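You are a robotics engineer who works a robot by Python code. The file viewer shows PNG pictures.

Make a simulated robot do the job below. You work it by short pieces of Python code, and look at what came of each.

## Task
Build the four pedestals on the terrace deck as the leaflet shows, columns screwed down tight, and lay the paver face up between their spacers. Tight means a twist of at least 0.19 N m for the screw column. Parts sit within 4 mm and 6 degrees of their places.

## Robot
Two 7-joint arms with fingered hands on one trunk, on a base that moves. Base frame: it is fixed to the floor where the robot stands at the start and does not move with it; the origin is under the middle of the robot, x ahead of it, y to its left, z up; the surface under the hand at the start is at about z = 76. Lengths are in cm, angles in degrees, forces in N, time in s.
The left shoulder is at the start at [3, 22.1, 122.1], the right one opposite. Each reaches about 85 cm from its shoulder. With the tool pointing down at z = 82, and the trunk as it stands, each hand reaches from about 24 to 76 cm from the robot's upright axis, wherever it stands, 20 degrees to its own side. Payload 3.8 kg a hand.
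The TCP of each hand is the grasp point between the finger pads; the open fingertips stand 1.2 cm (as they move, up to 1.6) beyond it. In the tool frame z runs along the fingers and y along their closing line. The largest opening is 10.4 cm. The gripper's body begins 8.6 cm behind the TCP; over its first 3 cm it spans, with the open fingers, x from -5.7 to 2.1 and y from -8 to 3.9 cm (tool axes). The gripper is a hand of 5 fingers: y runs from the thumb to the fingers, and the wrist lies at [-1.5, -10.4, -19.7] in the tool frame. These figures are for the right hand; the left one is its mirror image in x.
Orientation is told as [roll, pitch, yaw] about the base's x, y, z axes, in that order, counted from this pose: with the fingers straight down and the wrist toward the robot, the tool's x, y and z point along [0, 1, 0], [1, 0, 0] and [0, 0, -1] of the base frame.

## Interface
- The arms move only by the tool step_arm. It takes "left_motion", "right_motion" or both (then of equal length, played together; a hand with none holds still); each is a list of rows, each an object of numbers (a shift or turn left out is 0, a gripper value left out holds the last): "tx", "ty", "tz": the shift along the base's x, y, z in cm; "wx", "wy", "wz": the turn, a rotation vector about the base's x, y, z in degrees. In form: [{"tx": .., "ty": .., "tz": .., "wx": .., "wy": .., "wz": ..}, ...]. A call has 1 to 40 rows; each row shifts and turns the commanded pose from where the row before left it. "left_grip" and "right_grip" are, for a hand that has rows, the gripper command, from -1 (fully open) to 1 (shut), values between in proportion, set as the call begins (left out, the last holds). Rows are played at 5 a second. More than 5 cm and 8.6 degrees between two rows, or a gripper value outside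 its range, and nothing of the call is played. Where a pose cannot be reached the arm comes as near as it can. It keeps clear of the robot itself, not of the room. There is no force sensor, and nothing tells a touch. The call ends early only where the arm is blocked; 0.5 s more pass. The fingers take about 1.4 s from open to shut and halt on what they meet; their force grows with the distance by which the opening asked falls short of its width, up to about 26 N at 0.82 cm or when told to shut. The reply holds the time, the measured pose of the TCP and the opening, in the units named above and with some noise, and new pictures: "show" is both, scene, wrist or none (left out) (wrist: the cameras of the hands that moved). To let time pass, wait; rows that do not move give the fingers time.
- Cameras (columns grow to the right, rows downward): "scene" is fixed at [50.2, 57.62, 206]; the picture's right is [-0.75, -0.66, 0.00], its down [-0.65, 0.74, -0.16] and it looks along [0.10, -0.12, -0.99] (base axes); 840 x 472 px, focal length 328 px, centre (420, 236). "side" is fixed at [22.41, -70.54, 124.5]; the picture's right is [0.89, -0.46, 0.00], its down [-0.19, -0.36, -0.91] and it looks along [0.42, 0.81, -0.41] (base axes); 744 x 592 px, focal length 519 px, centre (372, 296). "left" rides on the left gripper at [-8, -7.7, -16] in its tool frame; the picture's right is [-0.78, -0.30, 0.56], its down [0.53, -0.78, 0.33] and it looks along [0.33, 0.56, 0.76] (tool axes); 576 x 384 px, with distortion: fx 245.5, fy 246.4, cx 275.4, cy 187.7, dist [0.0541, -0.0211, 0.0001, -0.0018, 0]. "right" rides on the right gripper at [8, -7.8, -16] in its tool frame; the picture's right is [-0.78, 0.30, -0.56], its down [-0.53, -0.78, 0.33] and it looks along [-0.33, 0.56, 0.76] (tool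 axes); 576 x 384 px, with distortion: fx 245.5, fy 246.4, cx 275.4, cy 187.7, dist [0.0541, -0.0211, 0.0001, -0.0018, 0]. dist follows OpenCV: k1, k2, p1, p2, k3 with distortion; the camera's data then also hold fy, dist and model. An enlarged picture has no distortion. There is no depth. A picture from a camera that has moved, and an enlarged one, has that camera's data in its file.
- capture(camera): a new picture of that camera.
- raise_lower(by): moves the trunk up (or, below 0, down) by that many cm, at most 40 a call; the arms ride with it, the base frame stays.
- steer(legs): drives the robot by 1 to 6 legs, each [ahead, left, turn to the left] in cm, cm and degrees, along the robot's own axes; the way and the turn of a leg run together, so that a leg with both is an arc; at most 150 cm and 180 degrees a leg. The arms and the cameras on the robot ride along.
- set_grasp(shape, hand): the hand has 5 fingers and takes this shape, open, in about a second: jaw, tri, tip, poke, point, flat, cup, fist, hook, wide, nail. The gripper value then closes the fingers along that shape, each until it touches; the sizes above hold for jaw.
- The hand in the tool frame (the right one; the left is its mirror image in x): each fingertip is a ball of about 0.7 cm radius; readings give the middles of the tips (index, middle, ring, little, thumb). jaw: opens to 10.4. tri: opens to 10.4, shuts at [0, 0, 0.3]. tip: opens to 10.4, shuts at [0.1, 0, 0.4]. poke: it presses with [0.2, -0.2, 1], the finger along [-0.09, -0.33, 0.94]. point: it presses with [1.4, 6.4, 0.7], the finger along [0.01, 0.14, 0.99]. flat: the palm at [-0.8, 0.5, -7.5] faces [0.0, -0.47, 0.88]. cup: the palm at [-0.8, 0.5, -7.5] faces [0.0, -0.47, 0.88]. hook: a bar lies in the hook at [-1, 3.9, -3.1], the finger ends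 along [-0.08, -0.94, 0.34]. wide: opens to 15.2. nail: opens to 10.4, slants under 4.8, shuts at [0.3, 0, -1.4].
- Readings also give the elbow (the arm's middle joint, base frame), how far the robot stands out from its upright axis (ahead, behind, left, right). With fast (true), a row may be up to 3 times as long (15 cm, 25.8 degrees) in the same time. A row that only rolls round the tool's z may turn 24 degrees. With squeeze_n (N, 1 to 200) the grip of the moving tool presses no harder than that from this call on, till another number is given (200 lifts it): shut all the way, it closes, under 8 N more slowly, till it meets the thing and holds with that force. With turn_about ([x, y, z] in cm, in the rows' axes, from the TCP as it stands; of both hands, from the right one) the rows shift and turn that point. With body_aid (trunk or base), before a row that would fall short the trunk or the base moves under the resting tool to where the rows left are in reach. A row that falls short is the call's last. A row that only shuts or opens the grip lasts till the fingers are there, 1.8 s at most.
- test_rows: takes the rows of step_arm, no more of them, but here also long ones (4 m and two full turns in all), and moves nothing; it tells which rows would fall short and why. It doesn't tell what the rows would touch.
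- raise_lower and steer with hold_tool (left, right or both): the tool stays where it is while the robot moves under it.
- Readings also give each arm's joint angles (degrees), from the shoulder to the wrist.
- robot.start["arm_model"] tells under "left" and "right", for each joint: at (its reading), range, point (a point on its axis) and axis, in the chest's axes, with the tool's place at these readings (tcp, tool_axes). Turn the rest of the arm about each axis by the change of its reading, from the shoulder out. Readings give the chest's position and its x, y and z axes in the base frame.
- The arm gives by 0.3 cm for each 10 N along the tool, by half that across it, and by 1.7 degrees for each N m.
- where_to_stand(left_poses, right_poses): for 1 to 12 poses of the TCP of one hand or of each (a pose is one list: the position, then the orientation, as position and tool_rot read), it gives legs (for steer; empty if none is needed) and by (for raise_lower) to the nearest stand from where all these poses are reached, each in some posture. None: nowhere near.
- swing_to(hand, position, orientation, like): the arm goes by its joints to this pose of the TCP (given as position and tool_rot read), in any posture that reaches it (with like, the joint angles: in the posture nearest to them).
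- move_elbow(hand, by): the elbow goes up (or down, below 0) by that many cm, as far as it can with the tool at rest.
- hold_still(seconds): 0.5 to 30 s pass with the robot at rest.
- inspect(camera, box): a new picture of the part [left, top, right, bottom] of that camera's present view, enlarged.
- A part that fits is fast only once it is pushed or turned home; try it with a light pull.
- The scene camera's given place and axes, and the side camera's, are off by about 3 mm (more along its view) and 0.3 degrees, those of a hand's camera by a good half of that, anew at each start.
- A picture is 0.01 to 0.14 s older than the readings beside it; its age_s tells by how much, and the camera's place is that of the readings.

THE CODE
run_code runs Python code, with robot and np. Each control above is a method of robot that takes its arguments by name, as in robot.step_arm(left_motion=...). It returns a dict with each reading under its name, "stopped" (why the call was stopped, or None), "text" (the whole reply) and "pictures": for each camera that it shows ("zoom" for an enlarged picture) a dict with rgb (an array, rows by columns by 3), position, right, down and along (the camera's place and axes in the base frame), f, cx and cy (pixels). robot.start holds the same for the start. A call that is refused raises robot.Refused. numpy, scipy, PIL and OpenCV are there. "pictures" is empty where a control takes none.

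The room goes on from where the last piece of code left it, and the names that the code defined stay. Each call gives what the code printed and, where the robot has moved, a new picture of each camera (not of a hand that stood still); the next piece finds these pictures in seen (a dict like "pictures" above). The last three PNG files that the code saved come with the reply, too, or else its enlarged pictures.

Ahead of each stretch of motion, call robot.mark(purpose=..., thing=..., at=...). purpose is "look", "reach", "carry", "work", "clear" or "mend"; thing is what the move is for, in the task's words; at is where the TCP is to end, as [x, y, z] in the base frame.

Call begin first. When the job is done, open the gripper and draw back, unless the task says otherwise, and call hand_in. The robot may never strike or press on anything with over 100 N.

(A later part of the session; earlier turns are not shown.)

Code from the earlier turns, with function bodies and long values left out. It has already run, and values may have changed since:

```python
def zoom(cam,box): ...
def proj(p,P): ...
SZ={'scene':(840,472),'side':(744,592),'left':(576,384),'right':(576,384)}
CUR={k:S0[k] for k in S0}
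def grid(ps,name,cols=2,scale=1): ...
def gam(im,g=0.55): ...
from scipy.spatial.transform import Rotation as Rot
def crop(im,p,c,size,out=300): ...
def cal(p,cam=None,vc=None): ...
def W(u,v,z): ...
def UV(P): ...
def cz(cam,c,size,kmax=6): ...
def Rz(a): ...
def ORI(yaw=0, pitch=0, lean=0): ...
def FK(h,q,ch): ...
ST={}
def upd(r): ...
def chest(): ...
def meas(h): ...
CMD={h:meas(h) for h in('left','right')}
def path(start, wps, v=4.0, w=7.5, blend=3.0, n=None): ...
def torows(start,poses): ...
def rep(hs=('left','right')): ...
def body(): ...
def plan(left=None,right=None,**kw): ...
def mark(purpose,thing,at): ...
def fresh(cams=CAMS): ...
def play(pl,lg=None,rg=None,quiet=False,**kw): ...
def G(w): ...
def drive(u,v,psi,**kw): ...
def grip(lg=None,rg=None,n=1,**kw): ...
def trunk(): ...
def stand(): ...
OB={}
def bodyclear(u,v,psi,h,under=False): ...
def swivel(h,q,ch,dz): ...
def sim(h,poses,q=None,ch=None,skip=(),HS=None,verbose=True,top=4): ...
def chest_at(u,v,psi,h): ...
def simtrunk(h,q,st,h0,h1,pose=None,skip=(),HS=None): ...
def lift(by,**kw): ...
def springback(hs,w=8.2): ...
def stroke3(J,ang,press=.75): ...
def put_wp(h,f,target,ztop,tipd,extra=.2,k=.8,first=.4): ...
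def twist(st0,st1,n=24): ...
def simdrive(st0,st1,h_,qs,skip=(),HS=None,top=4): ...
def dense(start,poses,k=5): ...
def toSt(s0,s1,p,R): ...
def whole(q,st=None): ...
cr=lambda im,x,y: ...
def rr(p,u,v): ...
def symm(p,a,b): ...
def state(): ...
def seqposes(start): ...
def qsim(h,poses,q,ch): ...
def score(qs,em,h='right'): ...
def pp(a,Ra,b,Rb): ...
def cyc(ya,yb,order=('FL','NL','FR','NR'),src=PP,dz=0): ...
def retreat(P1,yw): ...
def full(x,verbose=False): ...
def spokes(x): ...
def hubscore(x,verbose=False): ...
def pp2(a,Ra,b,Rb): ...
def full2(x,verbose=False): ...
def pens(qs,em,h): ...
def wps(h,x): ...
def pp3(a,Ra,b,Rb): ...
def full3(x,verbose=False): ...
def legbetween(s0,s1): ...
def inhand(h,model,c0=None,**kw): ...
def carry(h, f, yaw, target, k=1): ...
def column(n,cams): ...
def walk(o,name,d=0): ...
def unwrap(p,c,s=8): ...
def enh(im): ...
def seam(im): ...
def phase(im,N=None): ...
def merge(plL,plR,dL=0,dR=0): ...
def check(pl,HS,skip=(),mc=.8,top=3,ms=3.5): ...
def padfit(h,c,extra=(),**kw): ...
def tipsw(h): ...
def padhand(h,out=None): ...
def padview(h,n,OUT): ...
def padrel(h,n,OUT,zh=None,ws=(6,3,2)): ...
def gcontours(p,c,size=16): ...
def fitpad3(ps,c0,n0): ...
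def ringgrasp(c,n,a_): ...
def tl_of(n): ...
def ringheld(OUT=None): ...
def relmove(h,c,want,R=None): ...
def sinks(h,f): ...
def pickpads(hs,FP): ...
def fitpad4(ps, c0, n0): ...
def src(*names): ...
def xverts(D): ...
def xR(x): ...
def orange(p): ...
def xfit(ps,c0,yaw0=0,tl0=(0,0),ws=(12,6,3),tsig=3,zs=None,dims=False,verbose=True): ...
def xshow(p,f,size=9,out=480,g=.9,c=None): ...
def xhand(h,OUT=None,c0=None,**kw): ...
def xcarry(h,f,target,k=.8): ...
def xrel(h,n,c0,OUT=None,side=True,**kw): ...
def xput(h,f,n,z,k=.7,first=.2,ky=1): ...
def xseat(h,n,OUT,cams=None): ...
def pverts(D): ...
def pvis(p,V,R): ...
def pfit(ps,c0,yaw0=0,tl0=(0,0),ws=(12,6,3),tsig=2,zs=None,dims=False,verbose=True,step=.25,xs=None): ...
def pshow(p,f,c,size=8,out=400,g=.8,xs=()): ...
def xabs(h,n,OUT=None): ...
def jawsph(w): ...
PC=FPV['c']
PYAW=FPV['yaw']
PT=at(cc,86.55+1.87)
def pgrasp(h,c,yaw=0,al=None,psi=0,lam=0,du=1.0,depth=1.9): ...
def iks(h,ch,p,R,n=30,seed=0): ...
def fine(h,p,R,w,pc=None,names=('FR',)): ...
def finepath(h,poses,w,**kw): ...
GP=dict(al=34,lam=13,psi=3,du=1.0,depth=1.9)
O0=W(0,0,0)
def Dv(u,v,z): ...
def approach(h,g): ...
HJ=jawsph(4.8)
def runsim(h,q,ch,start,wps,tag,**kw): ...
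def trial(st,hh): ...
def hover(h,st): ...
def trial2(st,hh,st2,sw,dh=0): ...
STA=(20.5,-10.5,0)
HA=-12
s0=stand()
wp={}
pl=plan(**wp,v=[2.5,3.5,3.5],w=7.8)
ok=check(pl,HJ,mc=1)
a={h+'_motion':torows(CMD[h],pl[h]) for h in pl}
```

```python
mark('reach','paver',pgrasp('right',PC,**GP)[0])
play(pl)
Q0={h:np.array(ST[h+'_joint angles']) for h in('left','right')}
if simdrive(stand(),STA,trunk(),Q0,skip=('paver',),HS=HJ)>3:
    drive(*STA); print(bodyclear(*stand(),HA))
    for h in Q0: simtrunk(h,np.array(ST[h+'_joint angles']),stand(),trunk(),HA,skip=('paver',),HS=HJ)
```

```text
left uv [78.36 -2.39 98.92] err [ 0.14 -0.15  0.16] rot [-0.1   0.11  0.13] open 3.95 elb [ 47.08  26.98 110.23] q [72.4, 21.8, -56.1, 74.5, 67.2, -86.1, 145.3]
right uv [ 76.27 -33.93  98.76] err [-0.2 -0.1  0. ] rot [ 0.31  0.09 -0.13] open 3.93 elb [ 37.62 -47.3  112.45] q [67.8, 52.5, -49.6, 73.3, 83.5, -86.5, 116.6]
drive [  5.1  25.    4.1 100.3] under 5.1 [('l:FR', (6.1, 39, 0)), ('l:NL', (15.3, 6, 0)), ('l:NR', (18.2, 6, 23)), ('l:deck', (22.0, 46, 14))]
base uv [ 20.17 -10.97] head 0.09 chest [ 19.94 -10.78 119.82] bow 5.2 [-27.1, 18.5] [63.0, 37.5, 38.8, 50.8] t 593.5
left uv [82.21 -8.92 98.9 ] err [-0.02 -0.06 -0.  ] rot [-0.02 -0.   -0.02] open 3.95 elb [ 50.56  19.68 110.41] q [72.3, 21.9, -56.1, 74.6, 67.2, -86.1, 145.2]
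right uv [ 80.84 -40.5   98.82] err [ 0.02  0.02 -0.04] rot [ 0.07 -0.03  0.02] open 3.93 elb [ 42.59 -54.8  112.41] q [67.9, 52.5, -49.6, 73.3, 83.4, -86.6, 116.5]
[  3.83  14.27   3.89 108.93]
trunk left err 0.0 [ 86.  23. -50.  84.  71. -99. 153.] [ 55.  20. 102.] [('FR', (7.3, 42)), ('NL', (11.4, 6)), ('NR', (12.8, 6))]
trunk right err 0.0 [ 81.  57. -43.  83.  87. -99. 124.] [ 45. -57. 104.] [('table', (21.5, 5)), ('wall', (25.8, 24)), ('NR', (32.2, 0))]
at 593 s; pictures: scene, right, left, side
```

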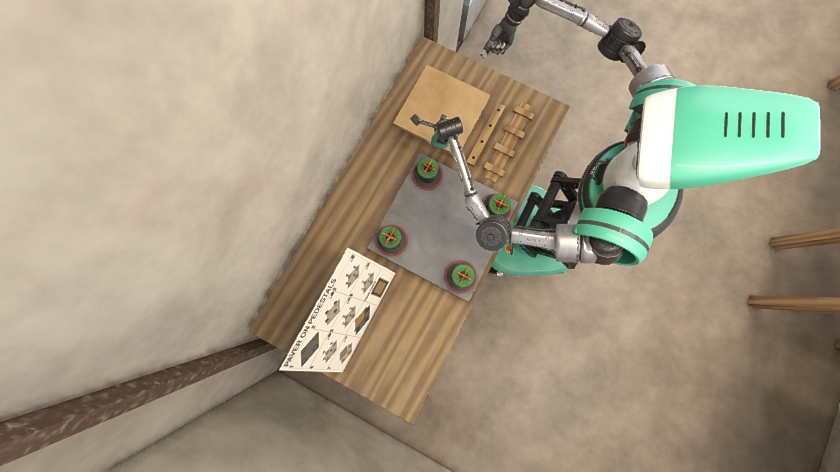

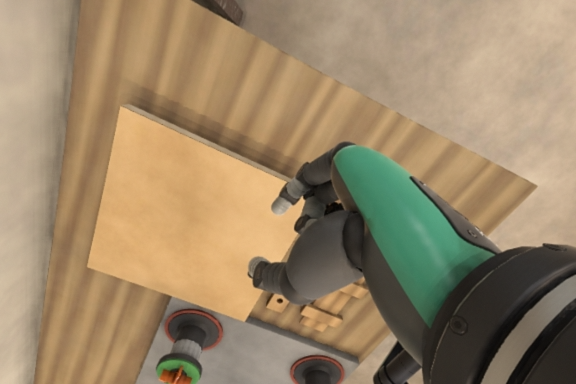

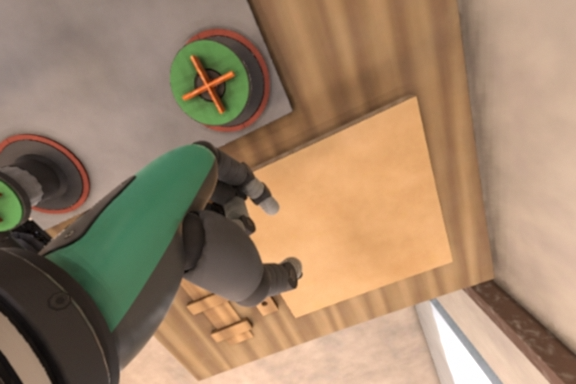

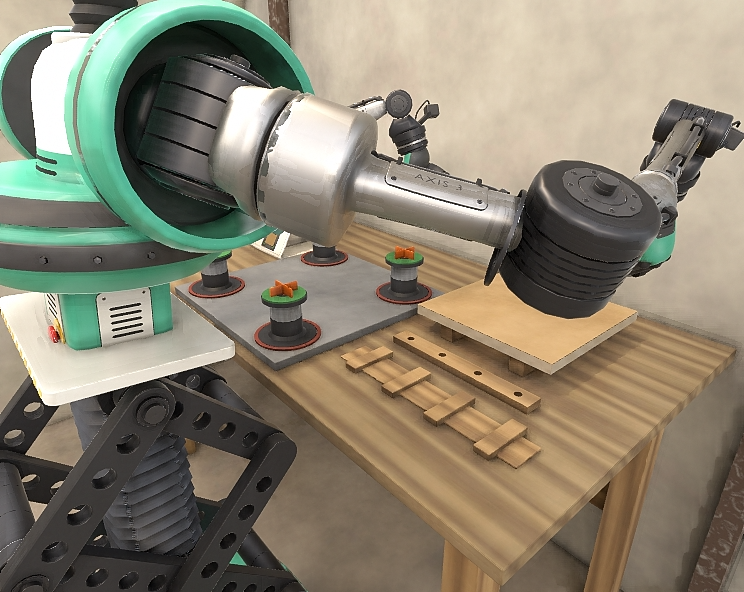

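```python
lift(HA-trunk()); rep()
for h in('left','right'):
    r=robot.move_elbow(hand=h,by=7); upd(r)
    if r['stopped']: print(r['text'])
for h in('left','right'): upd(robot.set_grasp(shape='jaw',hand=h))
rep(); body(); fresh(); print(ST['left_fingertips'],ST['right_fingertips'])
for h in('left','right'):
    p=cal(zoom(h,[0,0,576,384]),h); f=pfit([p],PC,PYAW,ws=(8,4,2),tsig=.02,zs=.003)
```

```text
base uv [ 20.14 -10.94] head 0.09 chest [ 23.2  -10.92 110.21] bow 11.7 [-17.5, 28.1] [63.0, 37.5, 39.3, 52.4] t 595.6
left uv [82.19 -9.19 98.93] err [-0.04 -0.33  0.03] rot [-0.02 -0.   -0.02] open 3.95 elb [ 54.2   20.66 103.14] q [85.1, 22.9, -50.7, 82.4, 71.1, -98.0, 151.9]
right uv [ 80.8  -40.54  98.84] err [-0.02 -0.02 -0.02] rot [ 0.07 -0.03  0.02] open 3.93 elb [ 44.72 -56.18 105.01] q [80.8, 56.2, -44.6, 81.1, 86.6, -98.4, 123.1]
left uv [82.27 -9.11 98.82] err [ 0.04 -0.24 -0.08] rot [-0.02  0.05 -0.  ] open 9.81 elb [ 53.8   23.65 110.19] q [103.0, 30.7, -76.1, 82.6, 90.8, -83.4, 154.6]
right uv [ 80.85 -40.69  98.6 ] err [ 0.03 -0.17 -0.26] rot [ 0.07 -0.03  0.02] open 9.91 elb [ 42.79 -57.89 111.52] q [111.0, 63.1, -87.2, 81.3, 105.5, -84.7, 121.8]
base uv [ 20.15 -10.94] head 0.09 chest [ 23.33 -10.93 109.7 ] bow 12.1 [-17.5, 28.1] [63.2, 37.5, 41.9, 52.9] t 600.1
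[[-0.55, 5.71, 0.32], [1.04, 5.94, 0.45], [2.73, 5.99, -0.01], [4.36, 5.73, -1.91], [0.02, -5.91, 0.22]] [[0.62, 5.7, 0.33], [-1.06, 5.29, 0.49], [-2.79, 5.04, 0.17], [-4.42, 4.72, -1.5], [-0.05, -5.89, 0.15]]
paver [ 88.01 -23.76  81.48] tilt [-0.03 -0.  ] yaw -0.22 inl 455 559 []
paver [ 87.7  -23.9   81.48] tilt [-0.01  0.  ] yaw -0.02 inl 519 574 []
at 600 s; pictures: scene, right, left, side, 1613_zoom.png, 1614_zoom.png
```

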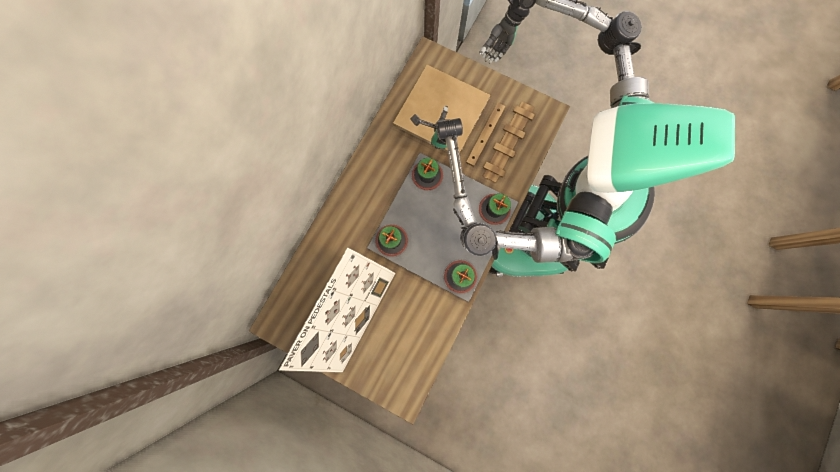

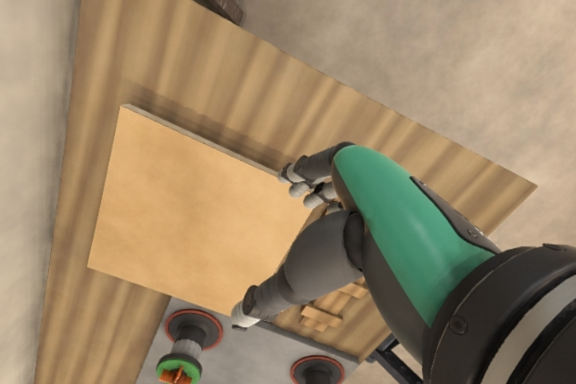

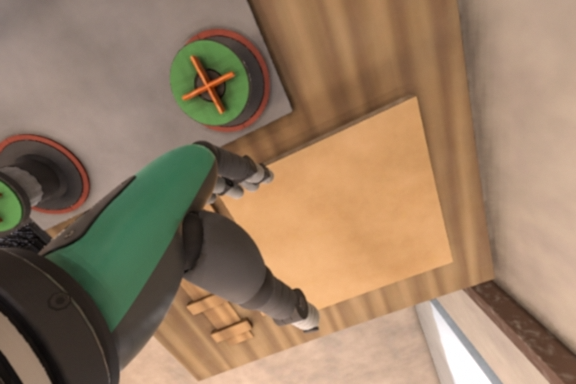

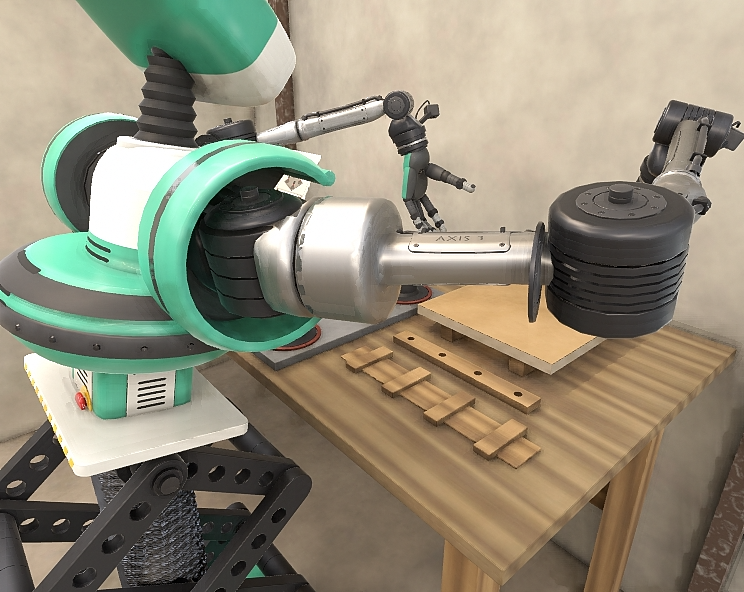

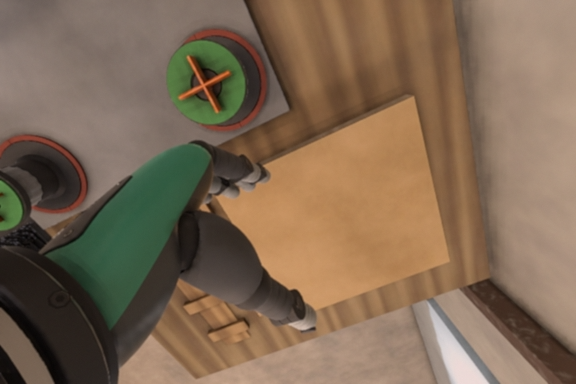

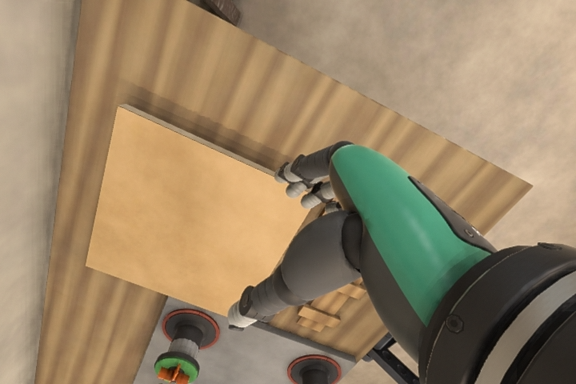

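```python
GR={h:pgrasp(h,PC,PYAW,**GP) for h in('left','right')}; AP={h:approach(h,GR[h]) for h in GR}
wp={h:[(AP[h][0][0]+Dv(-2,0,3),GR[h][1]),(AP[h][0][0]-[0,0,2],None),(AP[h][1][0]+[0,0,1.8],None)] for h in GR}
pl=plan(**wp,v=[3,2.5,1.5],w=6)
ok=check(pl,HJ,skip=('paver','FR'),mc=.5)
for h in pl: print(h,finepath(h,dense(CMD[h],pl[h],3),4.8))
if ok:
    mark('reach','paver',GR['right'][0]); play(pl,lg=G(4.8),rg=G(4.8),squeeze_n=200); body(); fresh(); OUT=[]
    for h in GR:
        p=cal(zoom(h,[0,0,576,384]),h); f=pfit([p],PC,PYAW,ws=(8,4,2),tsig=.02,zs=.003); print(h,[UV(t) for t in tipsw(h)])
        c=meas(h)[0]+Dv(-1,0,-2); p=cz(h,c,14); OUT.append(crop(gam(p,.8),p,c,14,560))
    for h in GR:
        c=meas(h)[0]+Dv(-1,0,0); p=cz('side',c,22); OUT.append(crop(gam(p,.8),p,c,22,560))
    grid(OUT,'a.png')
```

```text
left err 0.0 q [ 93.  10. -79.  37.  89. -70. 127.] margin 18 j7 el [ 56.  13. 105.] [('deck', (8.2, 23, 19)), ('table', (9.9, 46, 19)), ('NR', (11.5, 6, 19))]
right err 0.0 q [ 96.  45. -90.  54. 106. -70. 108.] margin 30 j6 el [ 50. -52. 107.] [('table', (9.9, 46, 19)), ('wall', (17.8, 24, 19)), ('NR', (32.3, 0, 0))]
rows 10 arms apart 24.2 j6max [-70, -70]
left {'slab': (1.04, 26, 29), 'batten': (5.6, 26, 29), 'table': (3.92, 27, 29), 'deck': (3.02, 35, 29), 'FR': (1.67, 39, 27)}
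right {'slab': (1.73, 26, 29), 'batten': (6.25, 26, 29), 'table': (3.92, 27, 29), 'deck': (34.25, 11, 29), 'FR': (35.76, 11, 29)}
left uv [93.07 -8.47 83.83] err [-0.05 -0.19 -0.23] rot [-0.21  0.1   0.03] open 4.71 elb [ 56.31  13.1  105.21] q [91.8, 9.6, -77.5, 37.2, 86.6, -70.7, 127.2]
right uv [ 88.9  -40.23  83.99] err [ 0.02 -0.13 -0.07] rot [0.2  0.05 0.18] open 4.75 elb [ 49.82 -51.71 106.33] q [94.0, 45.1, -87.1, 53.2, 103.9, -71.2, 107.2]
base uv [ 20.15 -10.94] head 0.09 chest [ 23.26 -10.8  110.09] bow 11.8 [-17.5, 28.1] [74.2, 37.5, 35.7, 46.2] t 602.6
paver [ 88.04 -23.68  81.48] tilt [-0.    0.01] yaw -0.20 inl 266 309 []
left [array([93.71, -6.9 , 81.09]), array([92.02, -7.41, 80.89]), array([90.36, -7.36, 80.77]), array([88.61, -6.6 , 81.11]), array([ 93.3 , -10.41,  86.29])]
paver [ 87.83 -23.92  81.47] tilt [-0.  0.] yaw -0.04 inl 285 345 []
right [array([ 89.5 , -41.86,  81.31]), array([ 87.92, -41.37,  81.12]), array([ 86.22, -41.28,  80.96]), array([ 84.35, -42.04,  81.26]), array([ 89.06, -38.24,  86.51])]
at 603 s; pictures: scene, right, left, side, a.png
```

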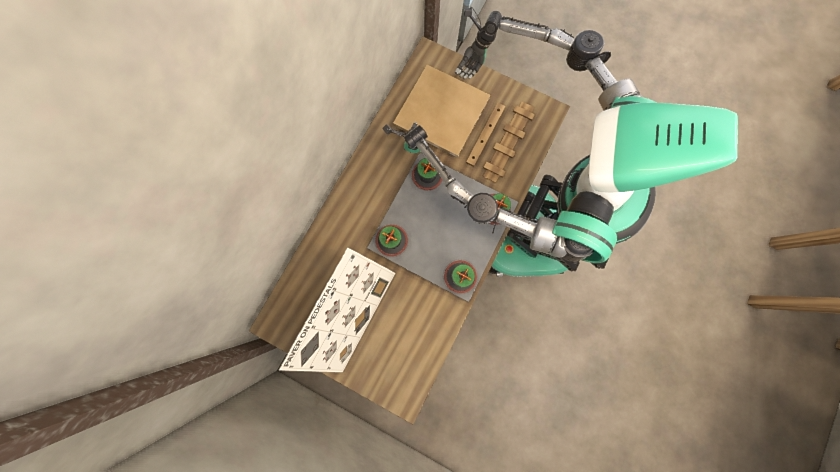

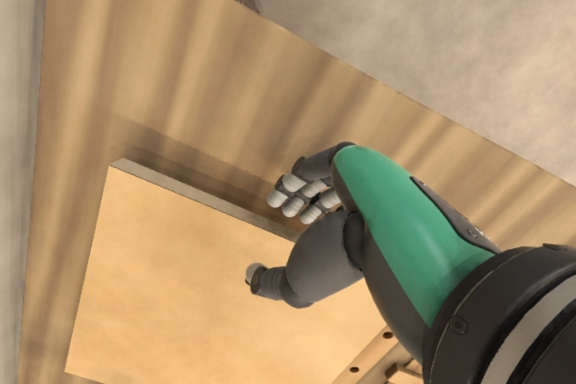

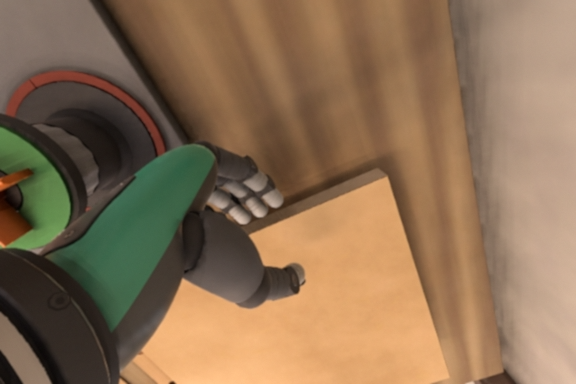

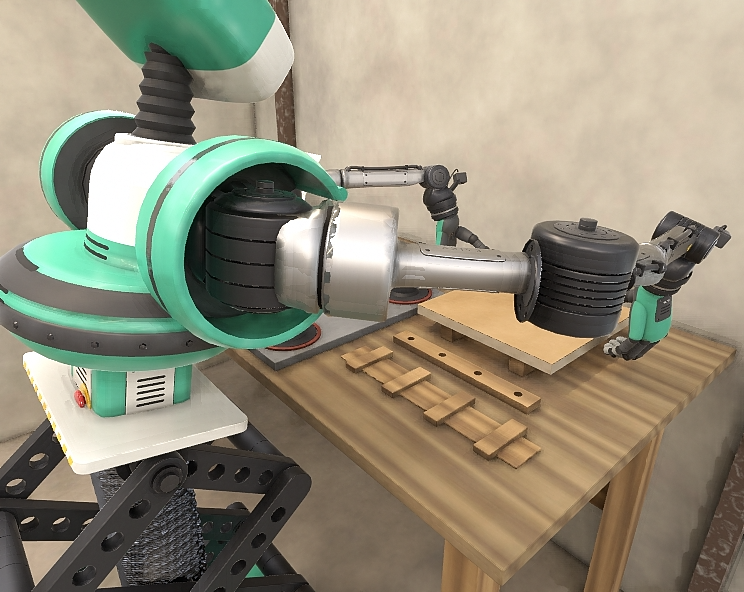

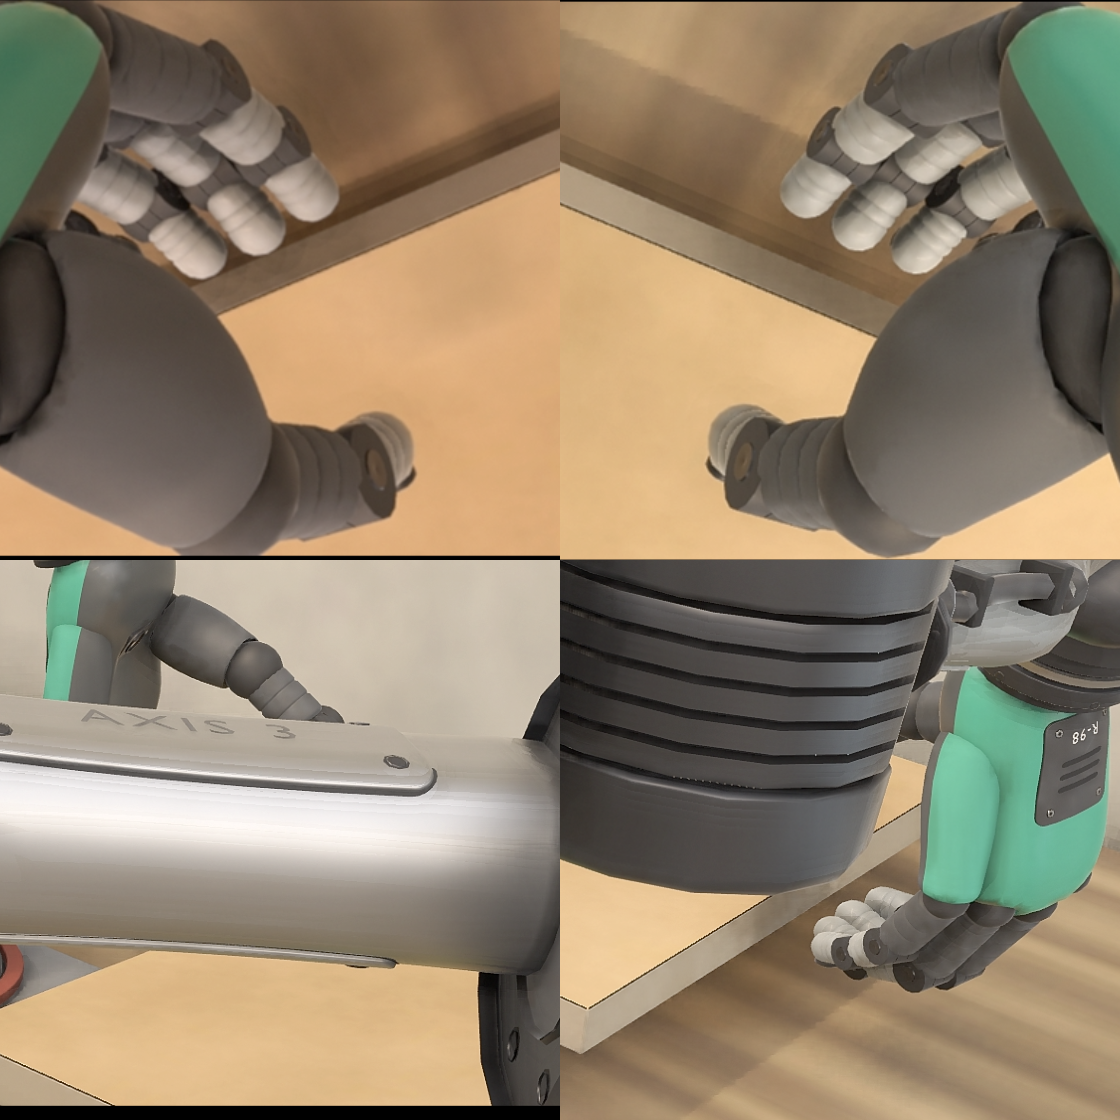

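```python
COR={'left':Dv(.12,.3,.15),'right':Dv(-.12,.04,.07)}
wp={h:[(p+COR[h],R) for p,R in AP[h][1:]] for h in GR}
pl=plan(**wp,v=[1.1,1,1.1,1],w=6,blend=0)
ok=check(pl,HJ,skip=('paver','FR','deck'),mc=.5)
for h in pl: print(h,finepath(h,[(p-COR[h],R) for p,R in dense(CMD[h],pl[h],3)],4.8))
if ok:
    play(pl); body(); fresh(); OUT=[]
    for h in GR:
        p=cal(zoom(h,[0,0,576,384]),h); f=pfit([p],PC,PYAW,ws=(8,4,2),tsig=.02,zs=.003); print(h,[UV(t-f['c']) for t in tipsw(h)])
        c=meas(h)[0]+Dv(-1,0,-2); p=cz(h,c,14); OUT.append(crop(gam(p,.8),p,c,14,560))
    for h in GR:
        c=meas(h)[0]+Dv(-1,0,0); p=cz('side',c,22); OUT.append(crop(gam(p,.8),p,c,22,560))
    grid(OUT,'a.png')
```

```text
left err 0.0 q [ 88.  15. -81.  55.  83. -67. 139.] margin 30 j2 el [ 55.  16. 103.] [('deck', (5.1, 23, 10)), ('table', (6.7, 46, 11)), ('NR', (9.9, 6, 9))]
right err 0.0 q [ 92.  43. -89.  57. 102. -66. 113.] margin 44 j6 el [ 50. -51. 105.] [('table', (6.6, 46, 13)), ('wall', (17.8, 24, 0)), ('NR', (32.5, 0, 17))]
rows 9 arms apart 17.2 j6max [-67, -66]
left {'slab': (0.43, 33, 15), 'batten': (2.13, 26, 26), 'table': (0.62, 27, 26), 'deck': (0.41, 37, 11), 'FR': (1.07, 40, 5)}
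right {'slab': (0.56, 33, 26), 'batten': (2.09, 26, 26), 'table': (0.62, 27, 26), 'deck': (29.65, 11, 26), 'FR': (31.3, 11, 26)}
left uv [ 89.06 -11.23  80.86] err [ 0.02  0.04 -0.05] rot [-0.11  0.11 -0.07] open 4.71 elb [ 55.53  16.54 102.95] q [89.0, 16.2, -82.7, 55.9, 84.6, -66.1, 140.2]
right uv [ 88.76 -36.25  80.73] err [ 0.  -0.2 -0.1] rot [0.11 0.11 0.16] open 4.75 elb [ 50.02 -50.7  105.39] q [92.9, 43.4, -90.7, 57.3, 103.8, -65.9, 112.2]
base uv [ 20.15 -10.94] head 0.09 chest [ 23.37 -10.98 109.79] bow 12.0 [-17.5, 28.1] [70.1, 37.5, 35.7, 45.8] t 604.7
paver [ 88.17 -23.64  81.48] tilt [-0.01  0.  ] yaw -0.15 inl 295 326 []
left [array([ 1.53, 13.97, -3.36]), array([-0.16, 13.47, -3.55]), array([-1.81, 13.52, -3.68]), array([-3.57, 14.29, -3.33]), array([ 1.12, 10.45,  1.83])]
paver [ 87.83 -23.84  81.48] tilt [ 0.01 -0.01] yaw 0.01 inl 307 339 []
right [array([  1.53, -14.06,  -3.43]), array([ -0.05, -13.57,  -3.61]), array([ -1.75, -13.48,  -3.77]), array([ -3.63, -14.24,  -3.47]), array([  1.09, -10.43,   1.77])]
at 605 s; pictures: scene, right, left, side, a.png
```

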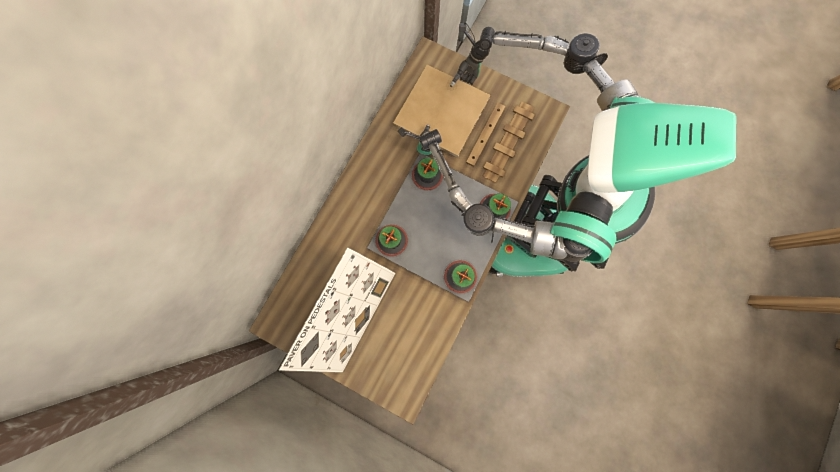

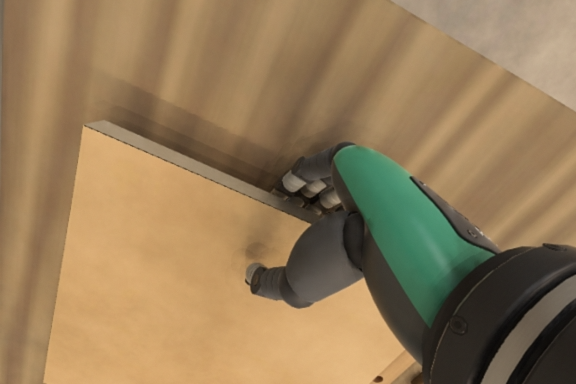

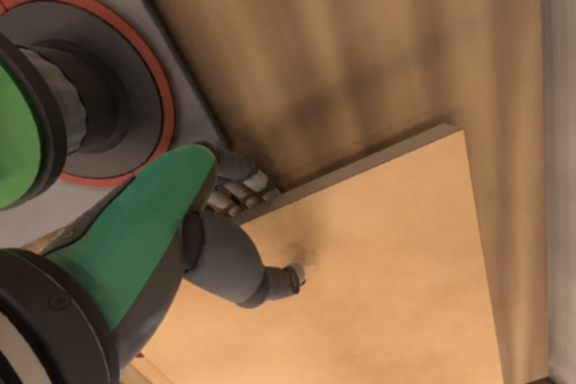

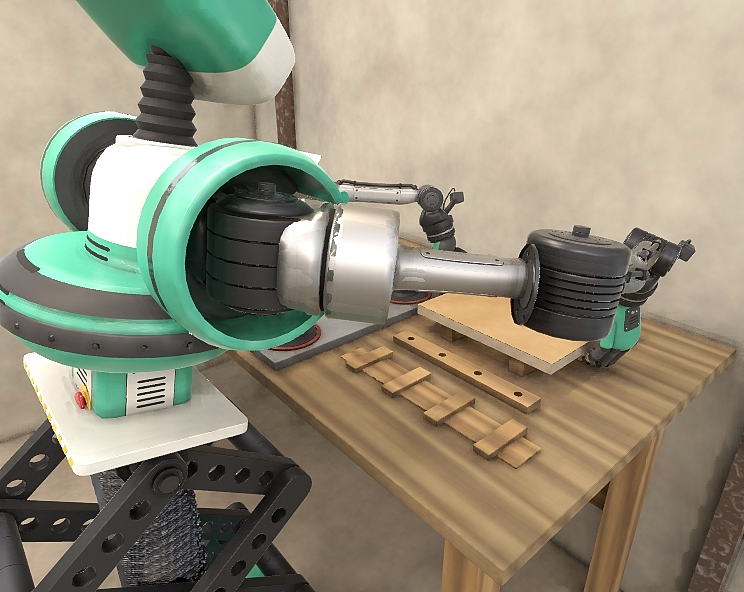

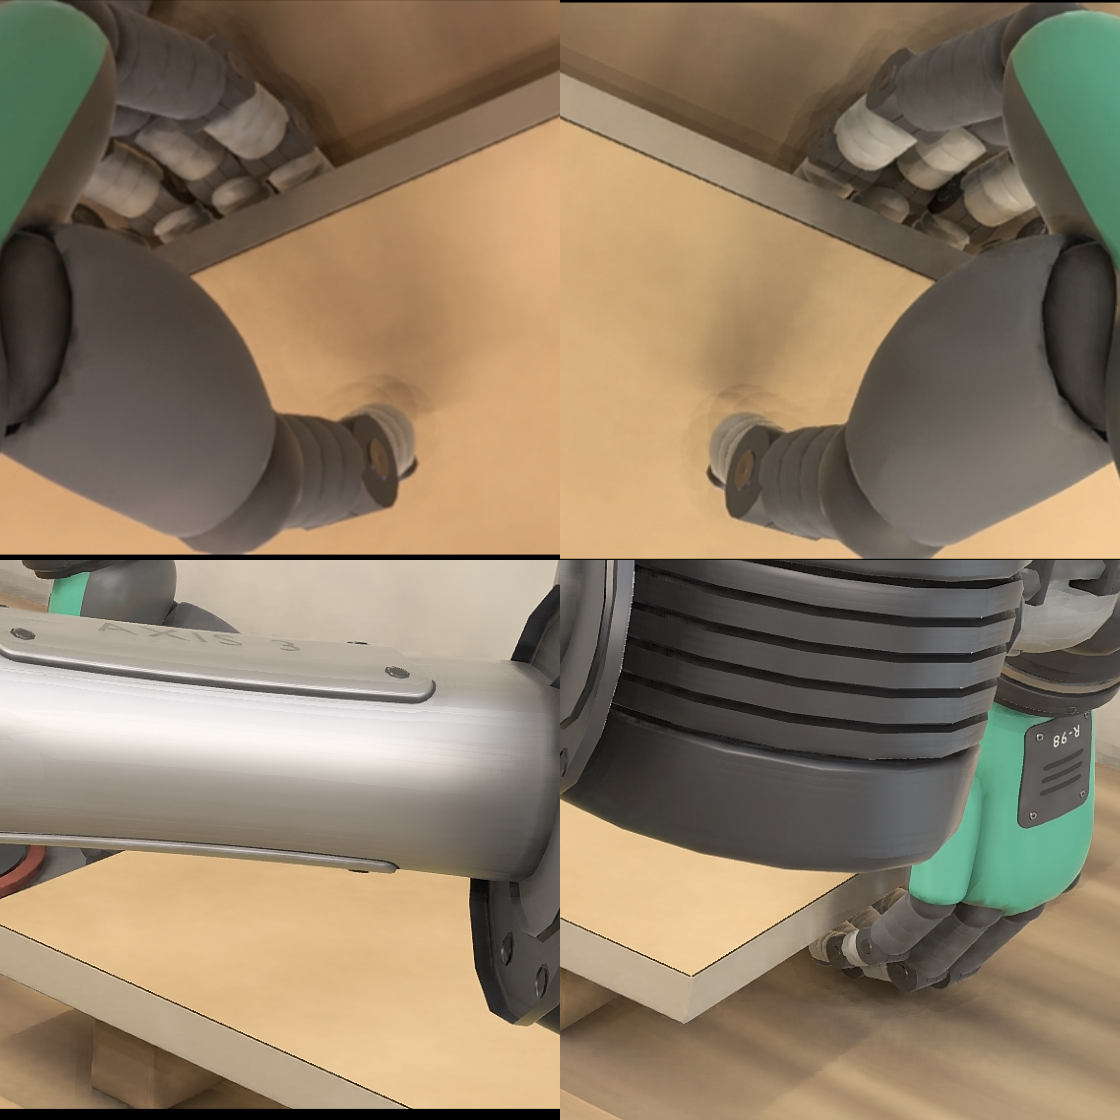

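```python
def pviews(c,cams=('left','right','scene','side'),yaw=0):
    ps=[]
    for cam in cams:
        if cam in('left','right'): ps.append(cal(zoom(cam,[0,0,576,384]),cam))
        else:
            for su,sv in((-1,-1),(1,-1),(1,1),(-1,1)):
                X=c+Rz(yaw)@Dv(su*13,sv*13,-.5); u_,v_=proj(CUR[cam],X)
                if 10<u_<SZ[cam][0]-10 and 10<v_<SZ[cam][1]-10: ps.append(cz(cam,X,16))
    return ps
grip(lg=1,rg=1); fresh(); OUT=[]
for h in GR:
    p=cal(zoom(h,[0,0,576,384]),h); f=pfit([p],PC,PYAW,ws=(8,4,2),tsig=2); print(h,[UV(t-f['c']) for t in tipsw(h)])
    c=meas(h)[0]+Dv(-1,0,-2); p=cz(h,c,14); OUT.append(crop(gam(p,.8),p,c,14,560))
FP_=pfit(pviews(PC,('scene','side')),PC,PYAW,ws=(14,7,3))
c=meas('right')[0]+Dv(-1,0,0); p=cz('side',c,22); OUT.append(crop(gam(p,.8),p,c,22,560))
grid(OUT,'a.png')
```

```text
left uv [ 89.09 -11.35  80.69] err [ 0.04 -0.08 -0.22] rot [-0.79 -0.26  0.03] open 1.92 elb [ 55.25  16.71 102.64] q [88.7, 16.6, -82.5, 56.3, 84.7, -65.4, 139.8]
right uv [ 88.8  -36.23  80.69] err [ 0.04 -0.18 -0.14] rot [ 0.68 -0.42  0.32] open 1.97 elb [ 50.15 -50.97 105.38] q [92.6, 43.9, -90.4, 57.9, 104.0, -65.2, 111.9]
left tips [[-0.56, 1.9, 0.4], [1.08, 1.58, 0.37], [2.83, 1.49, 0.16], [4.27, 2.38, -1.18], [-0.07, -1.63, 0.24]]
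right tips [[0.52, 1.87, 0.33], [-1.12, 1.47, 0.42], [-2.67, 1.59, 0.07], [-4.23, 2.47, -1.2], [0.05, -1.7, 0.22]]
paver [ 88.15 -23.74  81.54] tilt [-0.55  0.38] yaw -0.38 inl 296 320 []
left [array([ 1.53, 13.24, -2.59]), array([-0.05, 12.7 , -2.51]), array([-1.79, 12.4 , -2.55]), array([-3.55, 13.62, -2.76]), array([ 1.1 , 11.32,  0.39])]
paver [ 87.91 -23.8   81.34] tilt [0.09 0.12] yaw 0.08 inl 315 345 []
right [array([  1.43, -13.32,  -2.32]), array([ -0.11, -12.64,  -2.25]), array([ -1.7 , -12.62,  -2.36]), array([ -3.56, -13.75,  -2.63]), array([  1.03, -11.33,   0.66])]
paver [ 87.95 -23.84  81.45] tilt [-0.02  0.13] yaw -0.12 inl 1621 1953 []
at 607 s; pictures: scene, right, left, side, a.png
```

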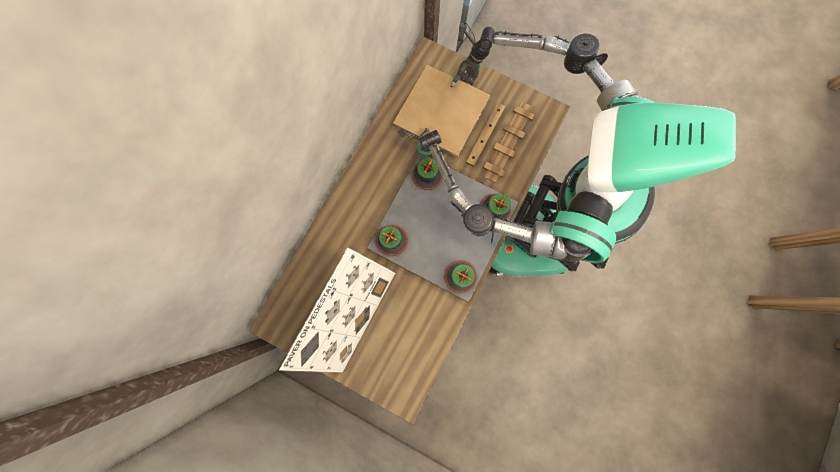

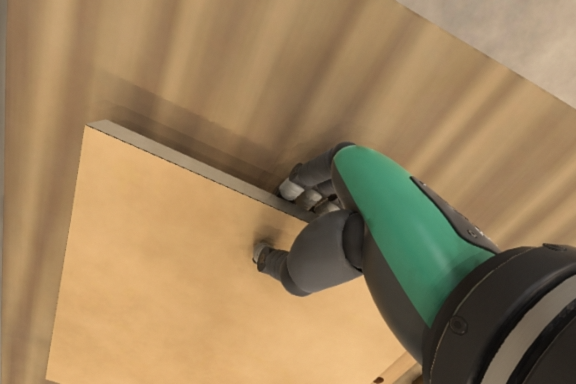

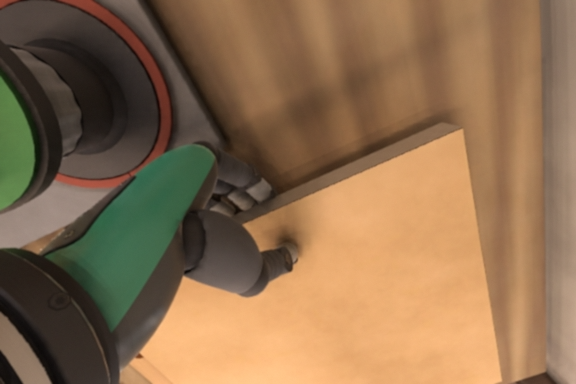

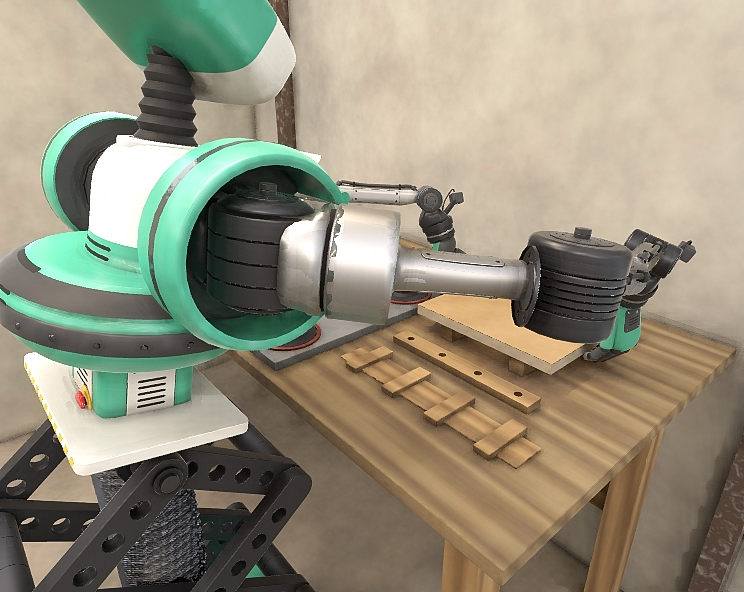

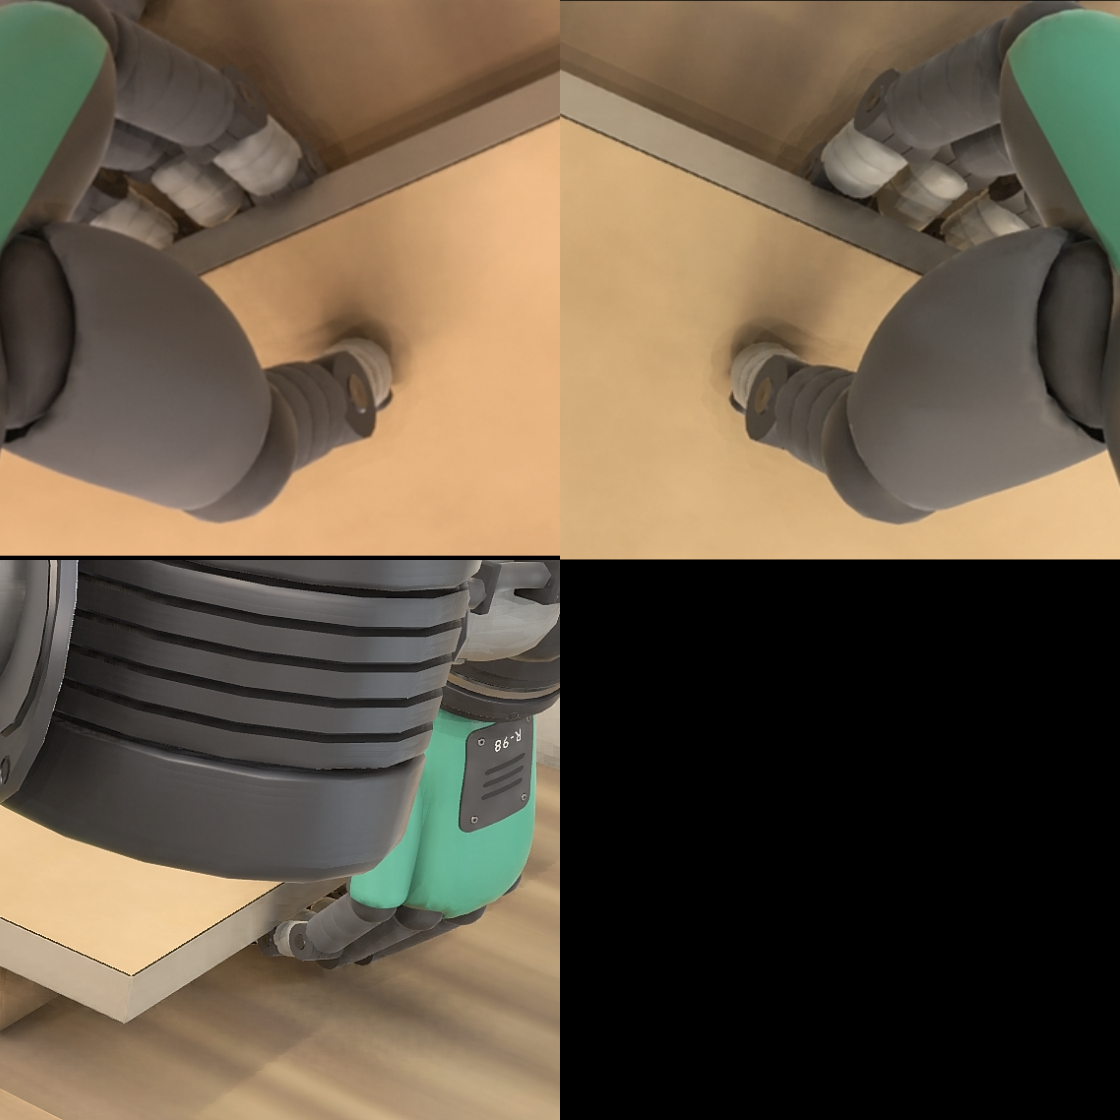

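```python
mark('carry','paver',pgrasp('right',PT,**GP)[0])
play(plan(**{h:[(CMD[h][0]+Dv(0,0,1.6),None)] for h in GR},v=.45,blend=0)); fresh()
def pmeas(c0,yaw0,tl0=(0,0),cams=('scene','side'),ws=(30,16,8,4,3),**kw):
    return pfit(pviews(c0,cams,yaw0),c0,yaw0,tl0,ws=ws,tsig=5,**kw)
for h in GR: print(h,ST[h+'_fingertips'])
FP_=pmeas(PC+[0,0,1.2],PYAW)
for h in GR: f=pmeas(FP_['c'],FP_['yaw'],FP_['tl'],cams=(h,),ws=(12,6,3,2))
```

```text
left uv [ 89.14 -11.51  82.11] err [ 0.09 -0.23 -0.4 ] rot [-0.9   0.01 -0.18] open 1.92 elb [ 55.51  17.28 103.61] q [89.9, 17.3, -81.6, 57.8, 84.8, -67.1, 140.8]
right uv [ 88.94 -36.12  81.67] err [ 0.18 -0.07 -0.76] rot [ 0.89 -0.27  0.17] open 1.95 elb [ 50.17 -51.26 105.86] q [93.6, 44.5, -89.9, 59.0, 103.8, -66.3, 112.7]
left [[-0.56, 2.11, 0.41], [1.18, 1.88, 0.51], [2.73, 1.66, 0.1], [4.27, 2.38, -1.18], [-0.18, -1.19, 0.09]]
right [[0.63, 2.15, 0.35], [-1.0, 1.75, 0.48], [-2.77, 1.57, 0.0], [-4.24, 2.38, -1.14], [0.2, -1.38, 0.18]]
paver [ 88.25 -23.93  82.4 ] tilt [0.85 3.45] yaw 0.05 inl 1633 1885 []
paver [ 88.42 -23.87  82.4 ] tilt [0.3 3.9] yaw -0.36 inl 311 340 []
paver [ 88.25 -23.8   82.4 ] tilt [1.33 3.81] yaw 0.36 inl 304 338 []
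at 608 s; pictures: scene, right, left, side, 1671_zoom.png, 1672_zoom.png, 1673_zoom.png
```

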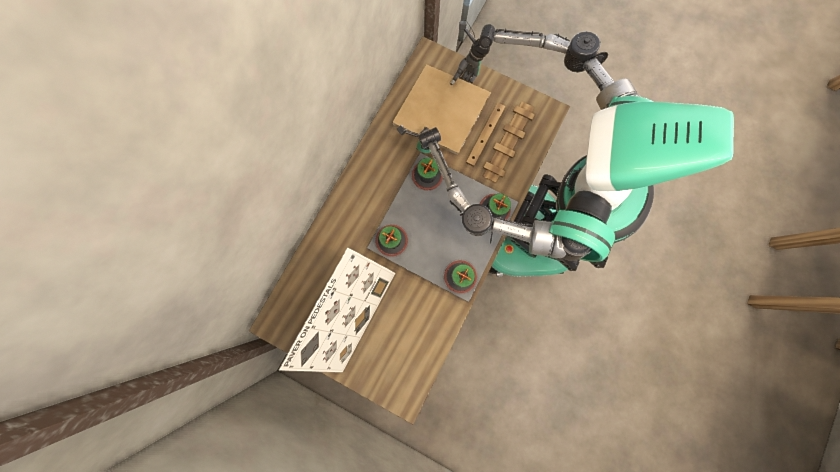

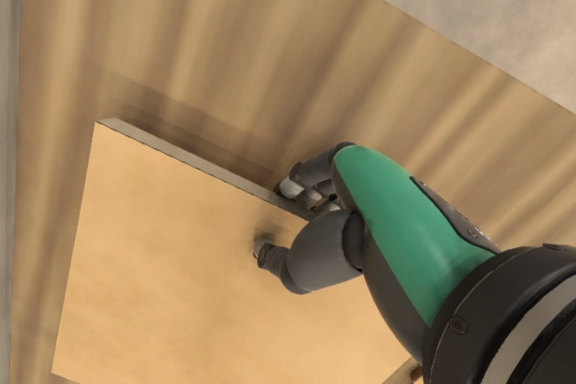

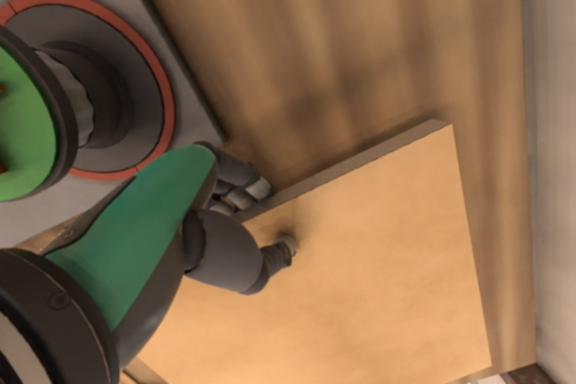

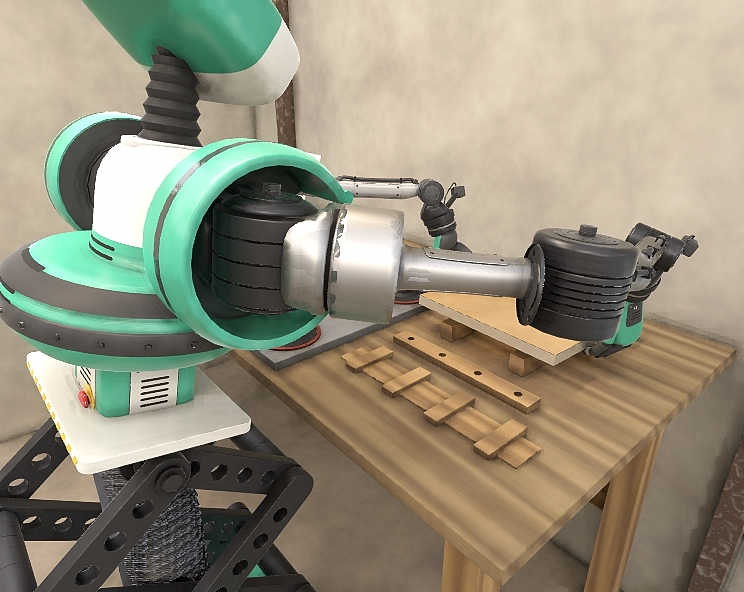

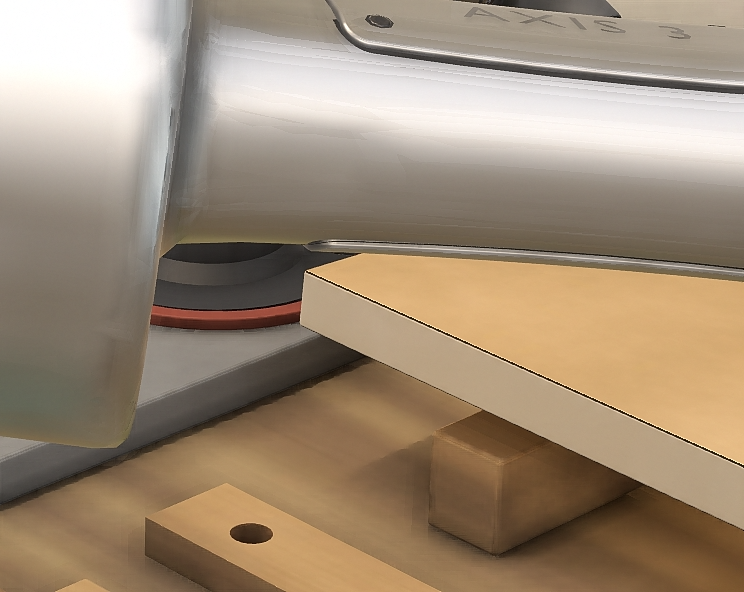

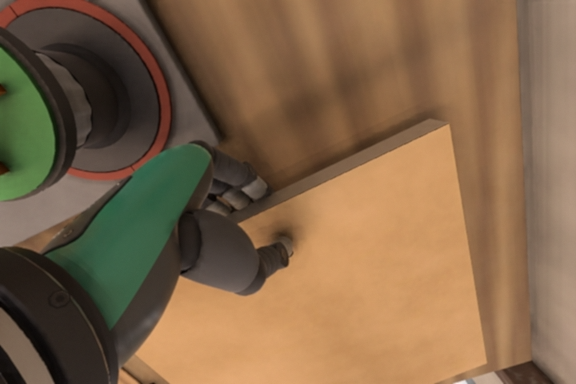

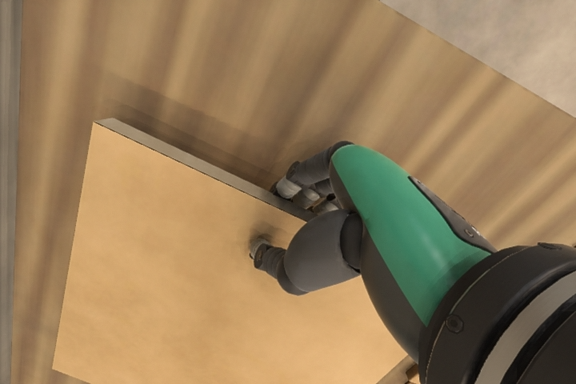

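```python
def pmove(c,dR,d):
    # both hands as one rigid body: turn dR about c, then shift d
    return {h:(c+d+dR@(CMD[h][0]-c),dR@CMD[h][1]) for h in('left','right')}
def ppath(c,steps,v=2.5,w=3,blend=3):
    # steps: list of (shift, dR) from the present pose; the paver's path is planned, the hands ride on it
    pp=path((c,np.eye(3)),[(c+d,R) for d,R in steps],v=v,w=w,blend=blend)
    return {h:[(p+R@(CMD[h][0]-c),R@CMD[h][1]) for p,R in pp] for h in('left','right')}
def Rt(tu,tv,yaw=0): return Rz(yaw)@Rot.from_rotvec(np.radians(Dv(tu,tv,0))).as_matrix()
c=FP_['c']-[0,0,.9]
pl=ppath(c,[(Dv(0,-.2,1.6),Rt(-.85,-4.5))],v=.5,w=1.5,blend=0)
print(finepath('left',pl['left'],2,pc=PC+[0,0,50]))
play(pl); fresh()
for h in GR: print(h,ST[h+'_fingertips'])
FP_=pmeas(FP_['c']+[0,0,1.4],0)
for h in GR: f=pmeas(FP_['c'],FP_['yaw'],FP_['tl'],cams=(h,),ws=(12,6,3,2))
```

```text
{'slab': (26.97, 0, 4), 'table': (3.69, 27, 0), 'deck': (3.34, 30, 0), 'FR': (1.44, 40, 0)}
left uv [ 88.84 -11.62  83.83] err [-0.14 -0.16 -0.15] rot [-0.07  0.36  0.15] open 1.97 elb [ 54.84  18.81 103.83] q [90.4, 20.9, -81.8, 65.6, 81.2, -64.9, 145.2]
right uv [ 88.95 -36.38  83.89] err [ 0.27 -0.14 -0.36] rot [0.55 0.24 0.23] open 1.98 elb [ 48.61 -53.06 106.5 ] q [95.2, 48.6, -89.5, 66.4, 100.2, -63.8, 116.4]
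left [[-0.52, 2.4, 0.38], [1.27, 1.89, 0.5], [2.79, 1.58, 0.1], [4.39, 2.3, -1.17], [-0.35, -1.03, 0.1]]
right [[0.42, 2.32, 0.39], [-1.18, 1.8, 0.51], [-2.77, 1.65, 0.03], [-4.32, 2.29, -1.18], [0.24, -1.1, 0.11]]
paver [ 88.04 -24.04  84.21] tilt [-0.3   2.59] yaw 0.42 inl 1551 1854 []
paver [ 88.31 -23.86  84.35] tilt [-1.2   4.06] yaw -0.29 inl 302 327 []
paver [ 88.07 -24.02  84.18] tilt [-0.02  2.86] yaw 0.70 inl 300 335 []
at 611 s; pictures: scene, right, left, side, 1687_zoom.png, 1688_zoom.png, 1689_zoom.png
```

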